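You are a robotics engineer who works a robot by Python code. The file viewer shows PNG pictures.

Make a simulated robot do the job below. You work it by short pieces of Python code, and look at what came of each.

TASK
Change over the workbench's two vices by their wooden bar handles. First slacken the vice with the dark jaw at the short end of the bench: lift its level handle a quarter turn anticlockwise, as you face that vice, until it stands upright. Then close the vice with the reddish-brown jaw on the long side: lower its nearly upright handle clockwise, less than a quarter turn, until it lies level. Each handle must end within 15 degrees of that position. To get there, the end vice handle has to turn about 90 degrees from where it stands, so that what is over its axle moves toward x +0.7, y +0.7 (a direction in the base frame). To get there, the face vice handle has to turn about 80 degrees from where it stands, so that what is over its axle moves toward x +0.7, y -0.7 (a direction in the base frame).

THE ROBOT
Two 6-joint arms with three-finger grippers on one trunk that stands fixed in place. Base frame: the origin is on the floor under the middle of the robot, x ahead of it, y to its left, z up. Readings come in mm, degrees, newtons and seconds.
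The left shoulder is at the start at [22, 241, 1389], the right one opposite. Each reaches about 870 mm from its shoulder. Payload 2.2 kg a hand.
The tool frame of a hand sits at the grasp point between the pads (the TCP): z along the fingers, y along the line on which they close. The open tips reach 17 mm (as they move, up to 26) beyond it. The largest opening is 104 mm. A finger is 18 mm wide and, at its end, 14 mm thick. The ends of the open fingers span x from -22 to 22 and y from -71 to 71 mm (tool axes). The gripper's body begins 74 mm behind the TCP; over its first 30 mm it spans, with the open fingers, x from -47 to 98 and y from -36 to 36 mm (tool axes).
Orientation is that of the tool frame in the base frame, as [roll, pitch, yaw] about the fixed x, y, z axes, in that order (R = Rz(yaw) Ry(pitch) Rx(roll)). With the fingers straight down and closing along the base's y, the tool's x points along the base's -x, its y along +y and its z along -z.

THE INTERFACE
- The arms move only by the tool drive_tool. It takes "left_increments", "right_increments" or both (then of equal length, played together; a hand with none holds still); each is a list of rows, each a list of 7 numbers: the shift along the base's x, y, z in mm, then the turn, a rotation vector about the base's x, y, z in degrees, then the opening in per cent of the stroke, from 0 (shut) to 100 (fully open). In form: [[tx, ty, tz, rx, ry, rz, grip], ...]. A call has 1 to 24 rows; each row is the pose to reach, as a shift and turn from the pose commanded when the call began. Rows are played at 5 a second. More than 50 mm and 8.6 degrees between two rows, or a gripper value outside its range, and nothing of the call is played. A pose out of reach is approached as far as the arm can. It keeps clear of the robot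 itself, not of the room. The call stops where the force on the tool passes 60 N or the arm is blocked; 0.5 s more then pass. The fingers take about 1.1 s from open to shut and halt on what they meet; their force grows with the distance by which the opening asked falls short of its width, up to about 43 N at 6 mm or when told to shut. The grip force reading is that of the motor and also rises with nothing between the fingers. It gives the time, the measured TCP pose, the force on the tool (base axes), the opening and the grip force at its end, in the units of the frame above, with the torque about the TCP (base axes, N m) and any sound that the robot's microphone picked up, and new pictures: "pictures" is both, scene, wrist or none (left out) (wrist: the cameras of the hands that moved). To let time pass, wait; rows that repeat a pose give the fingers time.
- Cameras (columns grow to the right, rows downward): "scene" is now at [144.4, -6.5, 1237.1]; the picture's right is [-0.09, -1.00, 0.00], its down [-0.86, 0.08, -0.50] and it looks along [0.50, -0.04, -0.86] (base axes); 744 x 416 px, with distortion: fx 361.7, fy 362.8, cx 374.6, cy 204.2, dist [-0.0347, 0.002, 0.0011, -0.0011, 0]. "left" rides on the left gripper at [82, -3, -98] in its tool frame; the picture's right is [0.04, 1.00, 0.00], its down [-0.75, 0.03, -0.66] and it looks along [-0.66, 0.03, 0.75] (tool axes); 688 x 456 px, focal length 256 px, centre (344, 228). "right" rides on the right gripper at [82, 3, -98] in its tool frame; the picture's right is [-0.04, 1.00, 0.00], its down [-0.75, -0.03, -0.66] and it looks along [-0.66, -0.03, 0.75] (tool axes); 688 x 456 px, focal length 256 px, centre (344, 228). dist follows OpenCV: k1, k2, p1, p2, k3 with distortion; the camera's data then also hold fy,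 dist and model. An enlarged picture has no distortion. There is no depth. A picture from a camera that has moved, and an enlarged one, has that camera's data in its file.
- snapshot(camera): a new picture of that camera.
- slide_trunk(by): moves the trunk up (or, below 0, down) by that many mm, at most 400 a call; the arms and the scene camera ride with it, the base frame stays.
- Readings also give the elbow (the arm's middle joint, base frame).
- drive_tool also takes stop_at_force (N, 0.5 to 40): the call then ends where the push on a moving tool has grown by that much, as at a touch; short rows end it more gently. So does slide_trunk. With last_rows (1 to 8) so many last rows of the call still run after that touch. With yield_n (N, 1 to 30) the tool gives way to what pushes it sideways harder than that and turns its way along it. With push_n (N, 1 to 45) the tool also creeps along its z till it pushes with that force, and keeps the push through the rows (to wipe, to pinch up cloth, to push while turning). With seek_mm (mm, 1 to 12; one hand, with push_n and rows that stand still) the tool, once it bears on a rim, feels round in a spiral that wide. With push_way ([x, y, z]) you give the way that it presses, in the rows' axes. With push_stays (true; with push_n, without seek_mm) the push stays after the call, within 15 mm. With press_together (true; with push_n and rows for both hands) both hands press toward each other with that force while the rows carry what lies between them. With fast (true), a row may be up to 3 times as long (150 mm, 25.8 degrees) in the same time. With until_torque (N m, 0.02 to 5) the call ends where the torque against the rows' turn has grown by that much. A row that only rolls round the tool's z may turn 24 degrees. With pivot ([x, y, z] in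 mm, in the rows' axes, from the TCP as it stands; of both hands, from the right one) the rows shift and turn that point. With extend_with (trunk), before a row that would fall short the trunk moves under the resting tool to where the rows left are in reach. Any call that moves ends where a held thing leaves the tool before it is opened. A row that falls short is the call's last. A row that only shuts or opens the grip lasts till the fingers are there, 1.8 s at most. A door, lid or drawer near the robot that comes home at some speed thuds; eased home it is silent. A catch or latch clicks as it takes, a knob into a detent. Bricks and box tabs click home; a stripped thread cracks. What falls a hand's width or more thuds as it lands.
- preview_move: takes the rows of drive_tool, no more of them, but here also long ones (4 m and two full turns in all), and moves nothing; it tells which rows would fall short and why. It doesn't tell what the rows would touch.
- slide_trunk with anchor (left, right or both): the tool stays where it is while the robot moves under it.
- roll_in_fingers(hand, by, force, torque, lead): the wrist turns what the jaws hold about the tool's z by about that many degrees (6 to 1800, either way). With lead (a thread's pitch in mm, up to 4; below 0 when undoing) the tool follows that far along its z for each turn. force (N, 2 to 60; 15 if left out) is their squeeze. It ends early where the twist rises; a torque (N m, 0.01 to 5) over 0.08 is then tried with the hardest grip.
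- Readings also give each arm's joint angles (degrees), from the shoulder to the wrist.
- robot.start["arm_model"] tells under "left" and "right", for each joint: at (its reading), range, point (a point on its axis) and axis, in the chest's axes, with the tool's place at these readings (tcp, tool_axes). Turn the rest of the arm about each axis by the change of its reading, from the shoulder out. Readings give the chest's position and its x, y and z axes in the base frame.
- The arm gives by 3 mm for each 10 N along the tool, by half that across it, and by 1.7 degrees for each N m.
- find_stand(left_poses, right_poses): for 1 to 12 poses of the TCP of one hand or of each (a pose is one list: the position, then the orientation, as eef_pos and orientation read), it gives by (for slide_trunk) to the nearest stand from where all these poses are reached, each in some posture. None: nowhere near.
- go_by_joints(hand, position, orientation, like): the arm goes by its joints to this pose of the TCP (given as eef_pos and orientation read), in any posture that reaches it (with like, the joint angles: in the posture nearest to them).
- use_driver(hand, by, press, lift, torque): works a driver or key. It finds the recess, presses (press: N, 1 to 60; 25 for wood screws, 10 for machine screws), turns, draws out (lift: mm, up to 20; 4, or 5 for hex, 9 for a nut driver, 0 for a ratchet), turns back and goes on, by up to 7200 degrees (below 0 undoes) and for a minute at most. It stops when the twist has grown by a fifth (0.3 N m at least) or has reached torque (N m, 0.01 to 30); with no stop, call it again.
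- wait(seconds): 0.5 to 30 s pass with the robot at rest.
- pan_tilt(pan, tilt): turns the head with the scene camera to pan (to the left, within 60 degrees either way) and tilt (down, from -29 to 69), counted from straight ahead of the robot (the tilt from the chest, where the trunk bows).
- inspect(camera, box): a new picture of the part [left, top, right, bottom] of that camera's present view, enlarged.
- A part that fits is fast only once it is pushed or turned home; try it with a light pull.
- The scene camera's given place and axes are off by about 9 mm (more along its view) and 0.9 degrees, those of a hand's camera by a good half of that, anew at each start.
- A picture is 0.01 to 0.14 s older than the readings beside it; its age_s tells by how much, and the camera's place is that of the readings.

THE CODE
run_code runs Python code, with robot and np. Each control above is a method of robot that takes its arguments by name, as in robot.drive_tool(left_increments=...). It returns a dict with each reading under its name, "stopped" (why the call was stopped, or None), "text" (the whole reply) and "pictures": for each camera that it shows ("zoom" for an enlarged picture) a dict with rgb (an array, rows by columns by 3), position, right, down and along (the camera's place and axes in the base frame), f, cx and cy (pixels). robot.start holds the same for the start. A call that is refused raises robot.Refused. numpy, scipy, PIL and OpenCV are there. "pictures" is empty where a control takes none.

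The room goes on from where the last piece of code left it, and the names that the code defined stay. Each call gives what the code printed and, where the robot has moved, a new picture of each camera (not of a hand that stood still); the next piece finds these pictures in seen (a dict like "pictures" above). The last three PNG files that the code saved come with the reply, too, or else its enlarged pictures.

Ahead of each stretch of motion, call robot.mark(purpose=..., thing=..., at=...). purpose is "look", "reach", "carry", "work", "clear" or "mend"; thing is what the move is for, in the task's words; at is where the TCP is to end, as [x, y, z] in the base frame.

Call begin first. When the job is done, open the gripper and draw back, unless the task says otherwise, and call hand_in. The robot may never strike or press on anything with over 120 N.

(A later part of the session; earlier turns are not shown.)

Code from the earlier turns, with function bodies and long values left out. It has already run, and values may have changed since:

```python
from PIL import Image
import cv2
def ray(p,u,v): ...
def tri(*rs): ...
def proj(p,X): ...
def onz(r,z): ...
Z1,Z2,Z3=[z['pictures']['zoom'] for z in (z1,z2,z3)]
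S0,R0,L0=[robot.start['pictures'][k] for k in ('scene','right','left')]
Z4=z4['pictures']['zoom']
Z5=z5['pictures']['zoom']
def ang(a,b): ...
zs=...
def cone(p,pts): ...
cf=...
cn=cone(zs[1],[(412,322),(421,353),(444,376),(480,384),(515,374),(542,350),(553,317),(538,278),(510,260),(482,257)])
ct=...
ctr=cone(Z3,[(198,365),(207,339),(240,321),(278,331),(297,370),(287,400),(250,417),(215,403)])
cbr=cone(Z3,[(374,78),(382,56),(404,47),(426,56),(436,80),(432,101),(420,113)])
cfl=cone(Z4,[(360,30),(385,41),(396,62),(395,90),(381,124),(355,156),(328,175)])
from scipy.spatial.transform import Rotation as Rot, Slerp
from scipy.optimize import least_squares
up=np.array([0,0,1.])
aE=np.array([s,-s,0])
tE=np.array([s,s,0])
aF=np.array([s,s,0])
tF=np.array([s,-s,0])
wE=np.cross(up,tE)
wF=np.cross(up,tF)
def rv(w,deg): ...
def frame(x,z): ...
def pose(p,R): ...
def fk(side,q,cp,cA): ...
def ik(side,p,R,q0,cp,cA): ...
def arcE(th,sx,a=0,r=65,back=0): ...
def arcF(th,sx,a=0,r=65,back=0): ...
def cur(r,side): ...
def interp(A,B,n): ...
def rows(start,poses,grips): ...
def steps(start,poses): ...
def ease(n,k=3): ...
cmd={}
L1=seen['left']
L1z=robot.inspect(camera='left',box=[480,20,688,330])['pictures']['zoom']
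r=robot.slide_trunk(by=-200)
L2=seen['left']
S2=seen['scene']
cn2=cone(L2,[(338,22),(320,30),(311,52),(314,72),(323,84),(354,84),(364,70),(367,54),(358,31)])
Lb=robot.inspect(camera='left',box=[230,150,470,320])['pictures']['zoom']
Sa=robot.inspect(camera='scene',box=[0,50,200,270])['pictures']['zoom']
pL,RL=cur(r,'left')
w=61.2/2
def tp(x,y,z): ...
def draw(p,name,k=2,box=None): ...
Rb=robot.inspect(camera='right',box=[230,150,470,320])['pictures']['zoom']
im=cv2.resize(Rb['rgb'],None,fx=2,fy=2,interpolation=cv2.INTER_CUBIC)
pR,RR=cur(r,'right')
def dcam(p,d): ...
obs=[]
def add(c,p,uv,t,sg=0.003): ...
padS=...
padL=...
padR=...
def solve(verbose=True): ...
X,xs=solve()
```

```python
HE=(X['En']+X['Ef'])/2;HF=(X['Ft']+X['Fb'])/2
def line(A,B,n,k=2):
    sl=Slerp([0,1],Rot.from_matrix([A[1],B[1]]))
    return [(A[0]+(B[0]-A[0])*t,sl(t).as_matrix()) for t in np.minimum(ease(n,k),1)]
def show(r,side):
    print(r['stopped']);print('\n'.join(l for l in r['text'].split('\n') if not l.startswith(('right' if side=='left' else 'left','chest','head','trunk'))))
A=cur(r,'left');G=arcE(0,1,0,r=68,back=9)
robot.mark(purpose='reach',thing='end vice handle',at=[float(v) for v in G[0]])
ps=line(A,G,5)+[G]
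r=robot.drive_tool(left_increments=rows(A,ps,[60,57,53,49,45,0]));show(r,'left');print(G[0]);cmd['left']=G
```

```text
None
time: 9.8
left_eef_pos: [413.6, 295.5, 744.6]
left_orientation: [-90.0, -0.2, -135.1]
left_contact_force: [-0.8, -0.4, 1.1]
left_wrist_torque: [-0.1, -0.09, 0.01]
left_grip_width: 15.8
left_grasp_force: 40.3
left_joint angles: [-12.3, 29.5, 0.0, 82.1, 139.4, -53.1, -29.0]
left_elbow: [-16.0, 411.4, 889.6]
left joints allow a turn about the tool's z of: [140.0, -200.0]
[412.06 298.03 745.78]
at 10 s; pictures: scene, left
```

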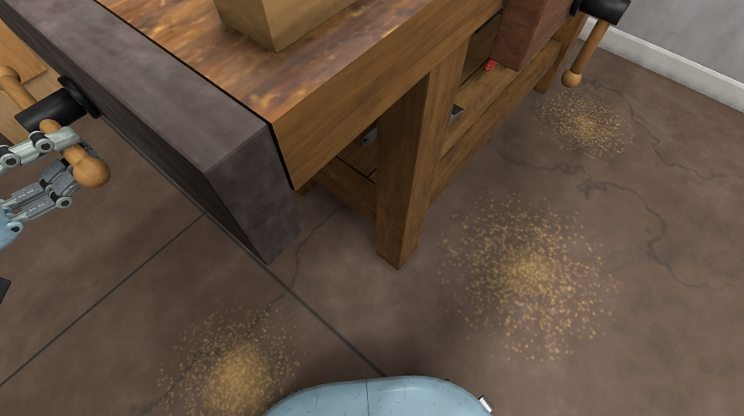

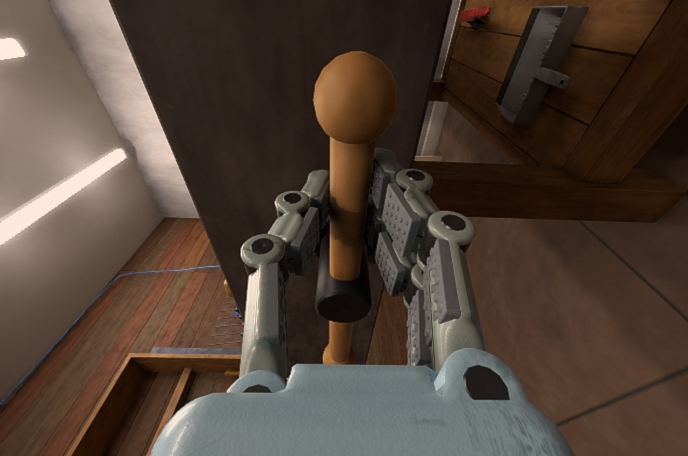

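```python
A=cur(r,'left')
ps=[(HE+rv(wE,90*t)@(A[0]-HE),rv(wE,90*t)@A[1]) for t in ease(20)]
print(steps(A,ps))
rl=rows(A,ps,0);pv=robot.preview_move(left_increments=rl)['text'];print(pv)
if 'every row is in reach' in pv:
    robot.mark(purpose='work',thing='end vice handle',at=[float(v) for v in ps[-1][0]])
    r=robot.drive_tool(left_increments=rl);show(r,'left');print(ps[-1][0])
```

```text
(np.float64(5.994520925796934), np.float64(5.000000000000024))
every row is in reach
None
time: 14.1
left_eef_pos: [460.6, 345.5, 813.8]
left_orientation: [-171.1, -89.7, -54.0]
left_contact_force: [-1.4, 2.6, -6.2]
left_wrist_torque: [0.11, -0.06, -0.08]
left_grip_width: 15.8
left_grasp_force: 43.2
left_joint angles: [-8.0, 39.5, 0.0, 85.2, 143.2, -50.1, 69.8]
left_elbow: [12.7, 459.6, 924.1]
left joints allow a turn about the tool's z of: [240.0, -100.0]
[461.35 343.25 814.48]
at 14 s; pictures: scene, left
```

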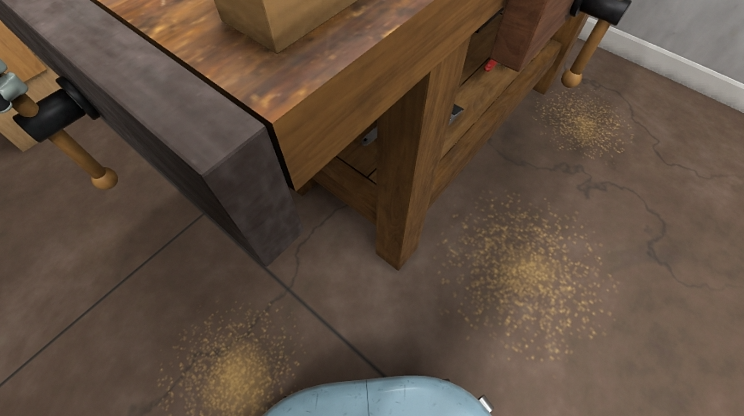

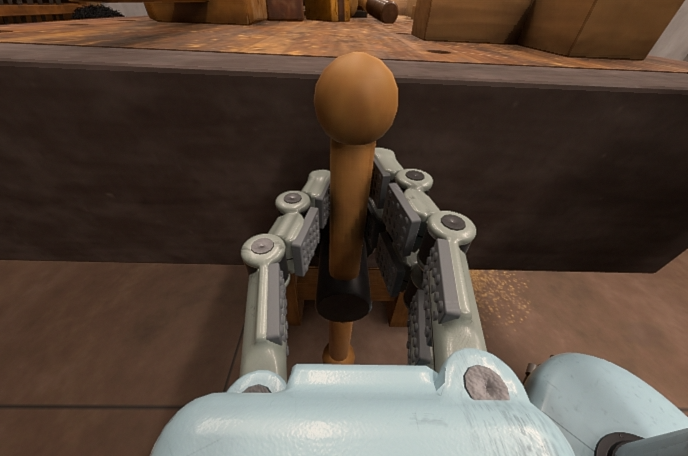

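```python
def cray(c,p,u,v):
    E=xs[6*'SLR'.index(c):][:6];W=np.column_stack([p['right'],p['down'],p['along']])
    return p['position']+W@E[:3],W@Rot.from_rotvec(np.radians(E[3:])).as_matrix()@dcam(p,ray(p,u,v)[1])
def hang(rr_,H,a,t):
    o,d=rr_;Q=o+d*((H-o)@a)/(d@a)-H
    return round(np.degrees(np.arctan2(Q@t,Q[2])),1),round(np.linalg.norm(Q),1)
print('lower ball',hang(cray('S',seen['scene'],105,178),HE,aE,tE))
A=cur(r,'left');G=(A[0]-aE*75,A[1])
ps=[A]+line(A,G,5);rl=rows(A,ps,[55,60,65,70,70,70])
pv=robot.preview_move(left_increments=rl)['text'];print(pv)
if 'every row is in reach' in pv:
    robot.mark(purpose='clear',thing='end vice handle',at=[float(v) for v in G[0]])
    r=robot.drive_tool(left_increments=rl);print(r['text'])
```

```text
lower ball (np.float64(-172.6), np.float64(104.5))
every row is in reach
time: 17.1
left_eef_pos: [408.0, 397.7, 816.2]
left_orientation: [173.3, -89.7, -38.5]
left_contact_force: [-0.4, 1.2, -0.4]
left_wrist_torque: [-0.02, -0.03, -0.03]
left_grip_width: 72.4
left_grasp_force: 0.1
left_joint angles: [-18.1, 49.4, 0.0, 84.6, 160.8, -54.1, 58.5]
left_elbow: [-19.2, 505.5, 967.3]
right_eef_pos: [584.0, -464.2, 1022.4]
right_orientation: [89.7, 78.0, 134.7]
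right_contact_force: [-0.2, -0.7, 0.0]
right_wrist_torque: [0.02, 0.01, 0.02]
right_grip_width: 62.6
right_grasp_force: 0.1
right_joint angles: [22.4, 52.8, 0.0, 72.5, 135.1, -59.4, -69.2]
right_elbow: [131.2, -514.1, 1000.9]
left joints allow a turn about the tool's z of: [230.0, -110.0]
trunk travel left (down, up): [-381.0, 361.0]
chest position: [17.5, -0.4, 1188.9]
chest axes: [[0.9979, 0.0, -0.0655], [0.0, 1.0, 0.0001], [0.0655, -0.0001, 0.9979]]
head pan, tilt: [-5.0, 59.7]
at 17 s; pictures: scene, left
```

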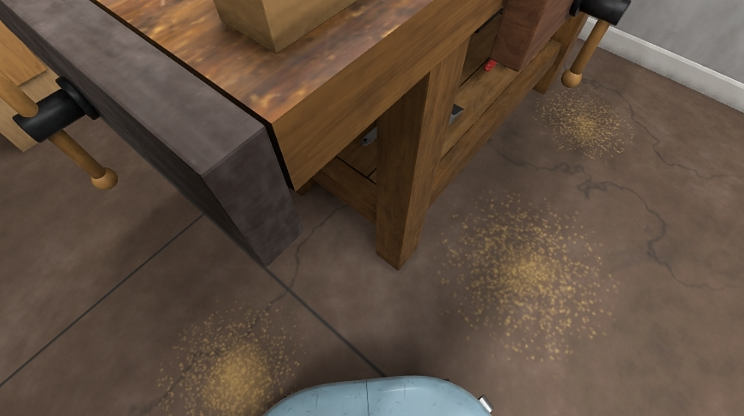

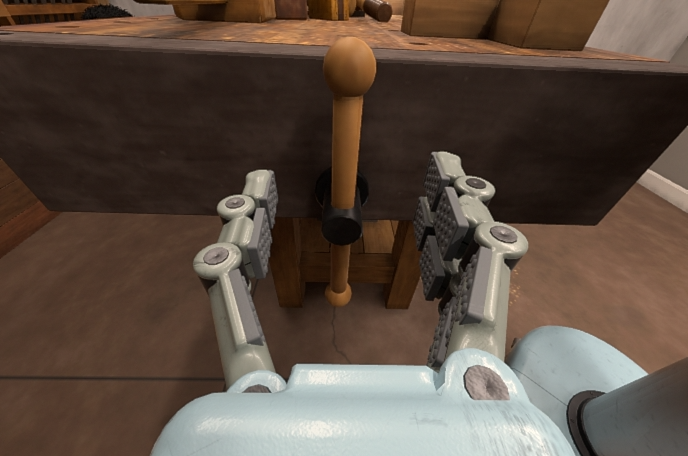

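```python
L3=seen['left']
print('top',hang(cray('L',L3,349.5,69),HE,aE,tE),'bottom',hang(cray('L',L3,338,294),HE,aE,tE))
pre=arcF(10.9,-1,0,r=68,back=70);print(pre[0],(cur(r,'right')[0]-HF)@aF)
by=-218
q=np.array(r['right_joint angles'])
cA=rv([0,1,0],7.5).T;cp=np.array([33,0,1189+by])
for t,b in ((10.9,9),(50,9),(90,9),(90,80)):
    q,e=ik('right',*arcF(t,-1,0,r=68,back=b),q,cp,cA);print(q.round(),round(e,1))
robot.mark(purpose='reach',thing='face vice handle',at=[float(v) for v in cur(r,'right')[0]+up*by])
r=robot.slide_trunk(by=by);print(r['stopped'],r['text'])
```

```text
top (np.float64(-0.2), np.float64(115.7)) bottom (np.float64(179.4), np.float64(120.7))
[ 578.27 -461.75  807.21] -67.67814008071154
[ 29.  47.   0.  77. 126. -56. -65.] 0.0
[ 38.  43.   0.  61. 123. -65. -32.] 0.0
[ 43.  39.   0.  47. 121. -70.  -1.] 0.0
[ 36.  46.   0.  49. 130. -74.  -2.] 0.0
None time: 20.3
left_eef_pos: [388.0, 397.6, 546.9]
left_orientation: [136.6, -81.6, -1.9]
left_contact_force: [-0.7, 0.8, 0.6]
left_wrist_torque: [-0.01, -0.04, -0.01]
left_grip_width: 72.4
left_grasp_force: 0.0
left_joint angles: [-18.1, 50.7, 0.0, 85.9, 163.8, -53.9, 55.8]
left_elbow: [-5.6, 507.7, 766.8]
right_eef_pos: [585.1, -463.1, 806.3]
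right_orientation: [90.6, 78.0, 135.5]
right_contact_force: [-0.4, -0.4, -0.4]
right_wrist_torque: [0.03, -0.02, 0.01]
right_grip_width: 62.6
right_grasp_force: 0.2
right_joint angles: [17.0, 64.8, 0.0, 83.2, 154.9, -51.1, -78.5]
right_elbow: [122.5, -552.3, 822.9]
trunk travel left (down, up): [-163.0, 579.0]
chest position: [65.7, 0.2, 970.6]
chest axes: [[0.9677, 0.0, -0.2521], [0.0, 1.0, 0.0001], [0.2521, -0.0001, 0.9677]]
head pan, tilt: [-5.0, 59.7]
the left hand was carried 20.0 mm aside
at 20 s; pictures: scene, right, left
```

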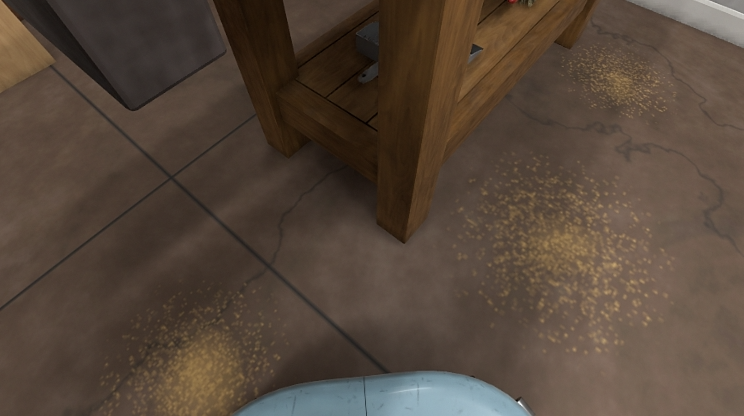

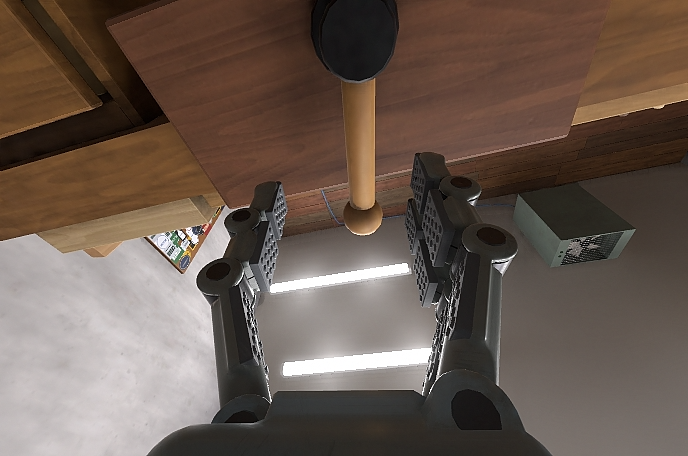

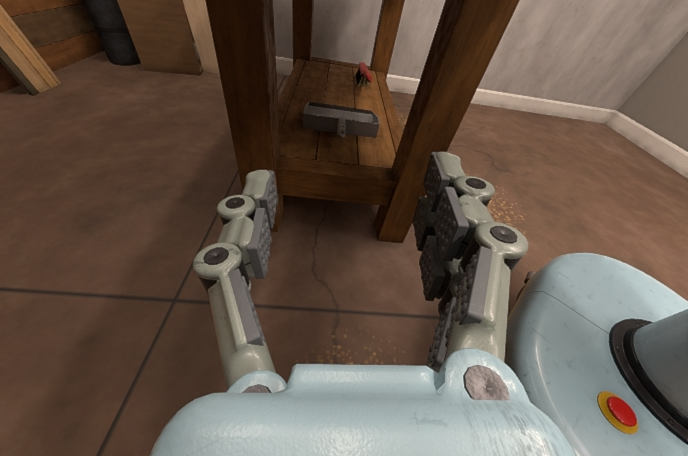

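```python
R3=seen['right']
Rc=robot.inspect(camera='right',box=[320,185,405,250])['pictures']['zoom']
Rd=robot.inspect(camera='right',box=[280,0,430,100])['pictures']['zoom']
add('R',R3,(363,217),'Ft',.003)
X,xs=solve()
print(hang(cray('R',R3,363,217),HF,aF,tF),hang(cray('R',R3,358.5,90),HF,aF,tF))
```

```text
L ('L', 1, 'i', 'd') [-0.47  1.41  0.2 ]
L ('L', 0, 'o', 'p') [-0.47 -1.81 -0.  ]
[[ 4.   -1.47 -6.7   0.26  0.08  0.38]
 [-3.03  5.83  3.34 -0.06  0.01  0.16]
 [-2.91 -0.64  6.07  0.08  0.04 -0.06]] [  4.85  22.11  31.67  -9.43 -32.55]
{'Ef': array([548.84, 422.01, 745.9 ]), 'Eh': array([452.77, 351.11, 745.69]), 'En': array([384.86, 257.3 , 745.6 ]), 'Fb': array([ 602.48, -386.75,  630.01]), 'Ft': array([ 631.65, -416.34,  856.11]), 'b1': array([578.55, 105.94, 903.7 ]), 'hole': array([729.45, 483.58, 860.19]), 'j1': array([ 541.7 , -250.13,  858.33]), 'j2': array([ 576.16, -217.13,  857.64])}
E [466.85 339.65 745.75] [163.98 164.71   0.31] F [ 617.07 -401.55  743.06] [ 29.17 -29.59 226.1 ] 10.411620098585296
(np.float64(9.0), np.float64(117.1)) (np.float64(6.1), np.float64(25.3))
at 20 s; pictures: 045_zoom.png, 046_zoom.png
```

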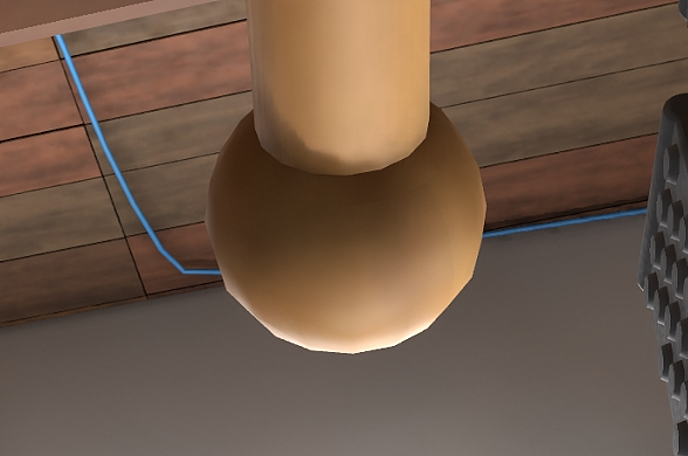

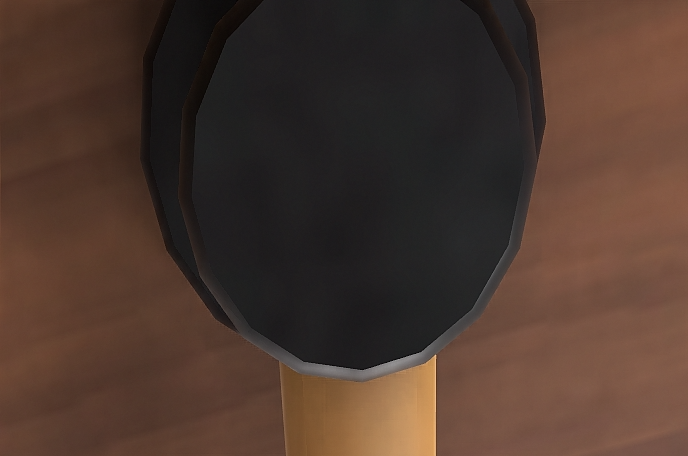

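```python
HF=(X['Ft']+X['Fb'])/2
Q=[]
for uv in [(180,195),(188,105),(205,300),(300,375),(362,381),(470,335),(522,243),(538,160),(530,70),(490,0),(235,0)]:
    o,d=cray('R',Rd,*uv);q_=o+d*((HF-18*aF-o)@aF)/(d@aF)-HF;Q.append([q_@tF,q_[2]])
Q=np.array(Q);c=np.linalg.lstsq(np.c_[2*Q,np.ones(len(Q))],(Q**2).sum(1),rcond=None)[0];print(c[:2],np.sqrt(c[2]+c[:2]@c[:2]))
assert np.linalg.norm(c[:2])<5
HF=HF+0.5*(c[0]*tF+c[1]*up);print(HF)
A=cur(r,'right');G=arcF(10.3,-1,0,r=68,back=9)
ps=line(A,G,5)+[G]
pv=robot.preview_move(right_increments=rows(A,ps+[arcF(t,-1,0,r=68,back=9) for t in range(20,91,10)]+[arcF(90,-1,0,r=68,back=100)],50))['text'];print(pv)
if 'every row is in reach' in pv:
    robot.mark(purpose='reach',thing='face vice handle',at=[float(v) for v in G[0]])
    r=robot.drive_tool(right_increments=rows(A,ps,[60,57,53,49,45,0]));show(r,'right');print(G[0])
```

```text
[ 0.84 -1.44] 17.81010536395788
[ 617.36 -401.84  742.34]
every row is in reach
None
time: 22.6
right_eef_pos: [619.1, -418.0, 807.9]
right_orientation: [90.7, 79.4, 135.7]
right_contact_force: [-1.0, 0.2, 1.3]
right_wrist_torque: [-0.05, 0.24, -0.04]
right_grip_width: 18.0
right_grasp_force: 42.8
right_joint angles: [26.3, 54.7, 0.0, 85.1, 136.3, -49.9, -67.7]
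right_elbow: [153.6, -520.7, 781.6]
right joints allow a turn about the tool's z of: [240.0, -100.0]
[ 619.6  -416.8   809.24]
at 23 s; pictures: scene, right
```

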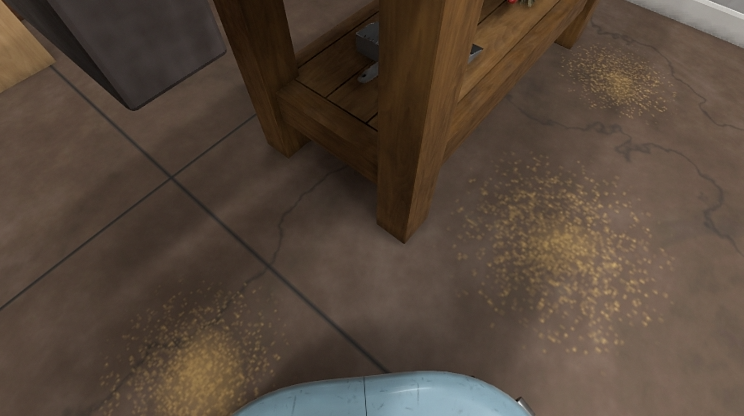

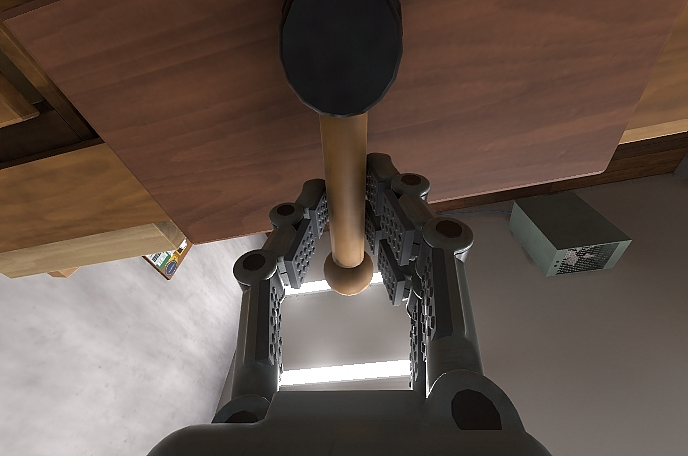

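```python
A=cur(r,'right')
ps=[(HF+rv(wF,79.7*t)@(A[0]-HF),rv(wF,79.7*t)@A[1]) for t in ease(19)]
robot.mark(purpose='work',thing='face vice handle',at=[float(v) for v in ps[-1][0]])
r=robot.drive_tool(right_increments=rows(A,ps,0));show(r,'right');print(ps[-1][0])
```

```text
None
time: 26.8
right_eef_pos: [655.2, -453.7, 744.5]
right_orientation: [89.5, 0.2, 135.2]
right_contact_force: [-1.5, 1.2, 8.6]
right_wrist_torque: [0.09, -0.02, 0.36]
right_grip_width: 17.2
right_grasp_force: 42.4
right_joint angles: [39.1, 43.8, 0.0, 60.6, 128.5, -65.0, 2.3]
right_elbow: [214.4, -481.5, 754.5]
right joints allow a turn about the tool's z of: [170.0, -170.0]
[ 657.36 -456.26  741.61]
at 27 s; pictures: scene, right
```

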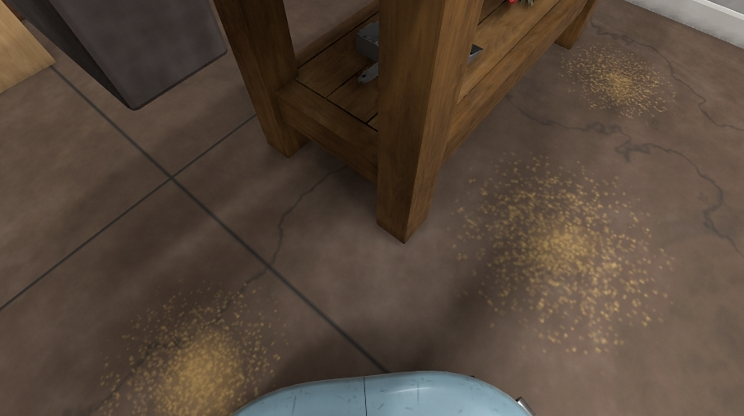

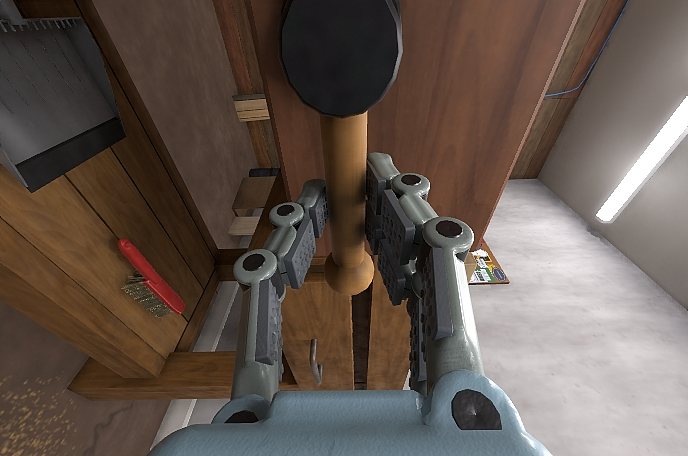

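```python
print('ball',hang(cray('R',seen['right'],349,270),HF,aF,tF))
A=cur(r,'right');G=(A[0]-aF*110,A[1])
ps=[A]+line(A,G,6);rr=rows(A,ps,[55,70,85,100,100,100,100])
pv=robot.preview_move(right_increments=rr)['text'];print(pv)
if 'every row is in reach' in pv:
    robot.mark(purpose='clear',thing='face vice handle',at=[float(v) for v in G[0]])
    r=robot.drive_tool(right_increments=rr);print(r['text'])
```

```text
ball (np.float64(88.8), np.float64(109.6))
every row is in reach
time: 29.9
left_eef_pos: [388.1, 397.6, 546.7]
left_orientation: [136.7, -81.7, -1.8]
left_contact_force: [-0.6, 0.3, -0.9]
left_wrist_torque: [0.0, -0.01, 0.01]
left_grip_width: 72.4
left_grasp_force: 0.1
left_joint angles: [-18.1, 50.7, 0.0, 85.9, 163.8, -53.8, 55.9]
left_elbow: [-5.6, 507.7, 766.8]
right_eef_pos: [577.9, -532.2, 742.7]
right_orientation: [89.9, 0.1, 135.0]
right_contact_force: [-0.4, 1.0, 0.2]
right_wrist_torque: [0.01, -0.01, 0.0]
right_grip_width: 103.8
right_grasp_force: 0.0
right_joint angles: [26.6, 56.6, 0.0, 60.0, 147.2, -69.9, -5.5]
right_elbow: [156.5, -526.8, 787.7]
right joints allow a turn about the tool's z of: [170.0, -160.0]
trunk travel left (down, up): [-163.0, 578.0]
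chest position: [66.1, -0.2, 971.6]
chest axes: [[0.9677, 0.0001, -0.2521], [0.0, 1.0, 0.0], [0.2521, 0.0, 0.9677]]
head pan, tilt: [-5.0, 59.7]
at 30 s; pictures: scene, right
```

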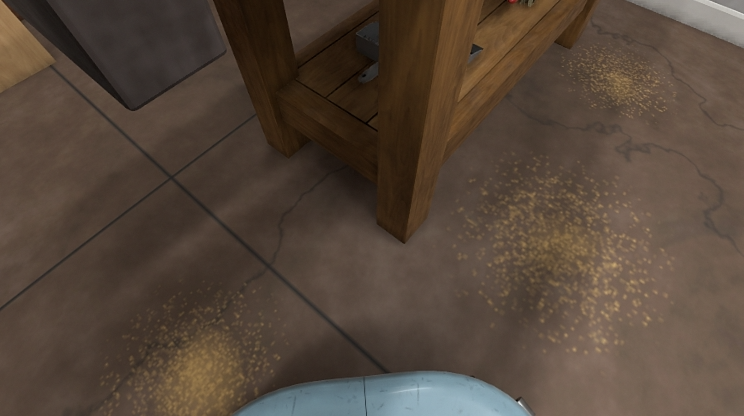

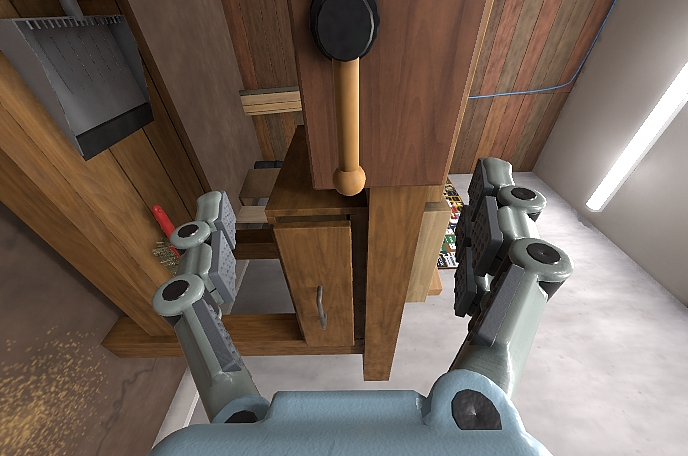

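```python
R5=seen['right']
def onp(rr_,H,a):
    o,d=rr_;return o+d*((H-o)@a)/(d@a)
b=onp(cray('R',R5,349.5,180),HF,aF);h_=onp(cray('R',R5,345,25),HF-18*aF,aF)
print(b,h_,'degrees above level',np.degrees(np.arctan2((b-h_)[2],(b-h_)@tF)))
```

```text
[ 696.5  -480.98  745.3 ] [ 601.85 -411.79  745.07] degrees above level 0.11126285197429867
at 30 s; pictures: none, as the robot has not moved
```

Request:
hand_in()

```text
Handed in.
```

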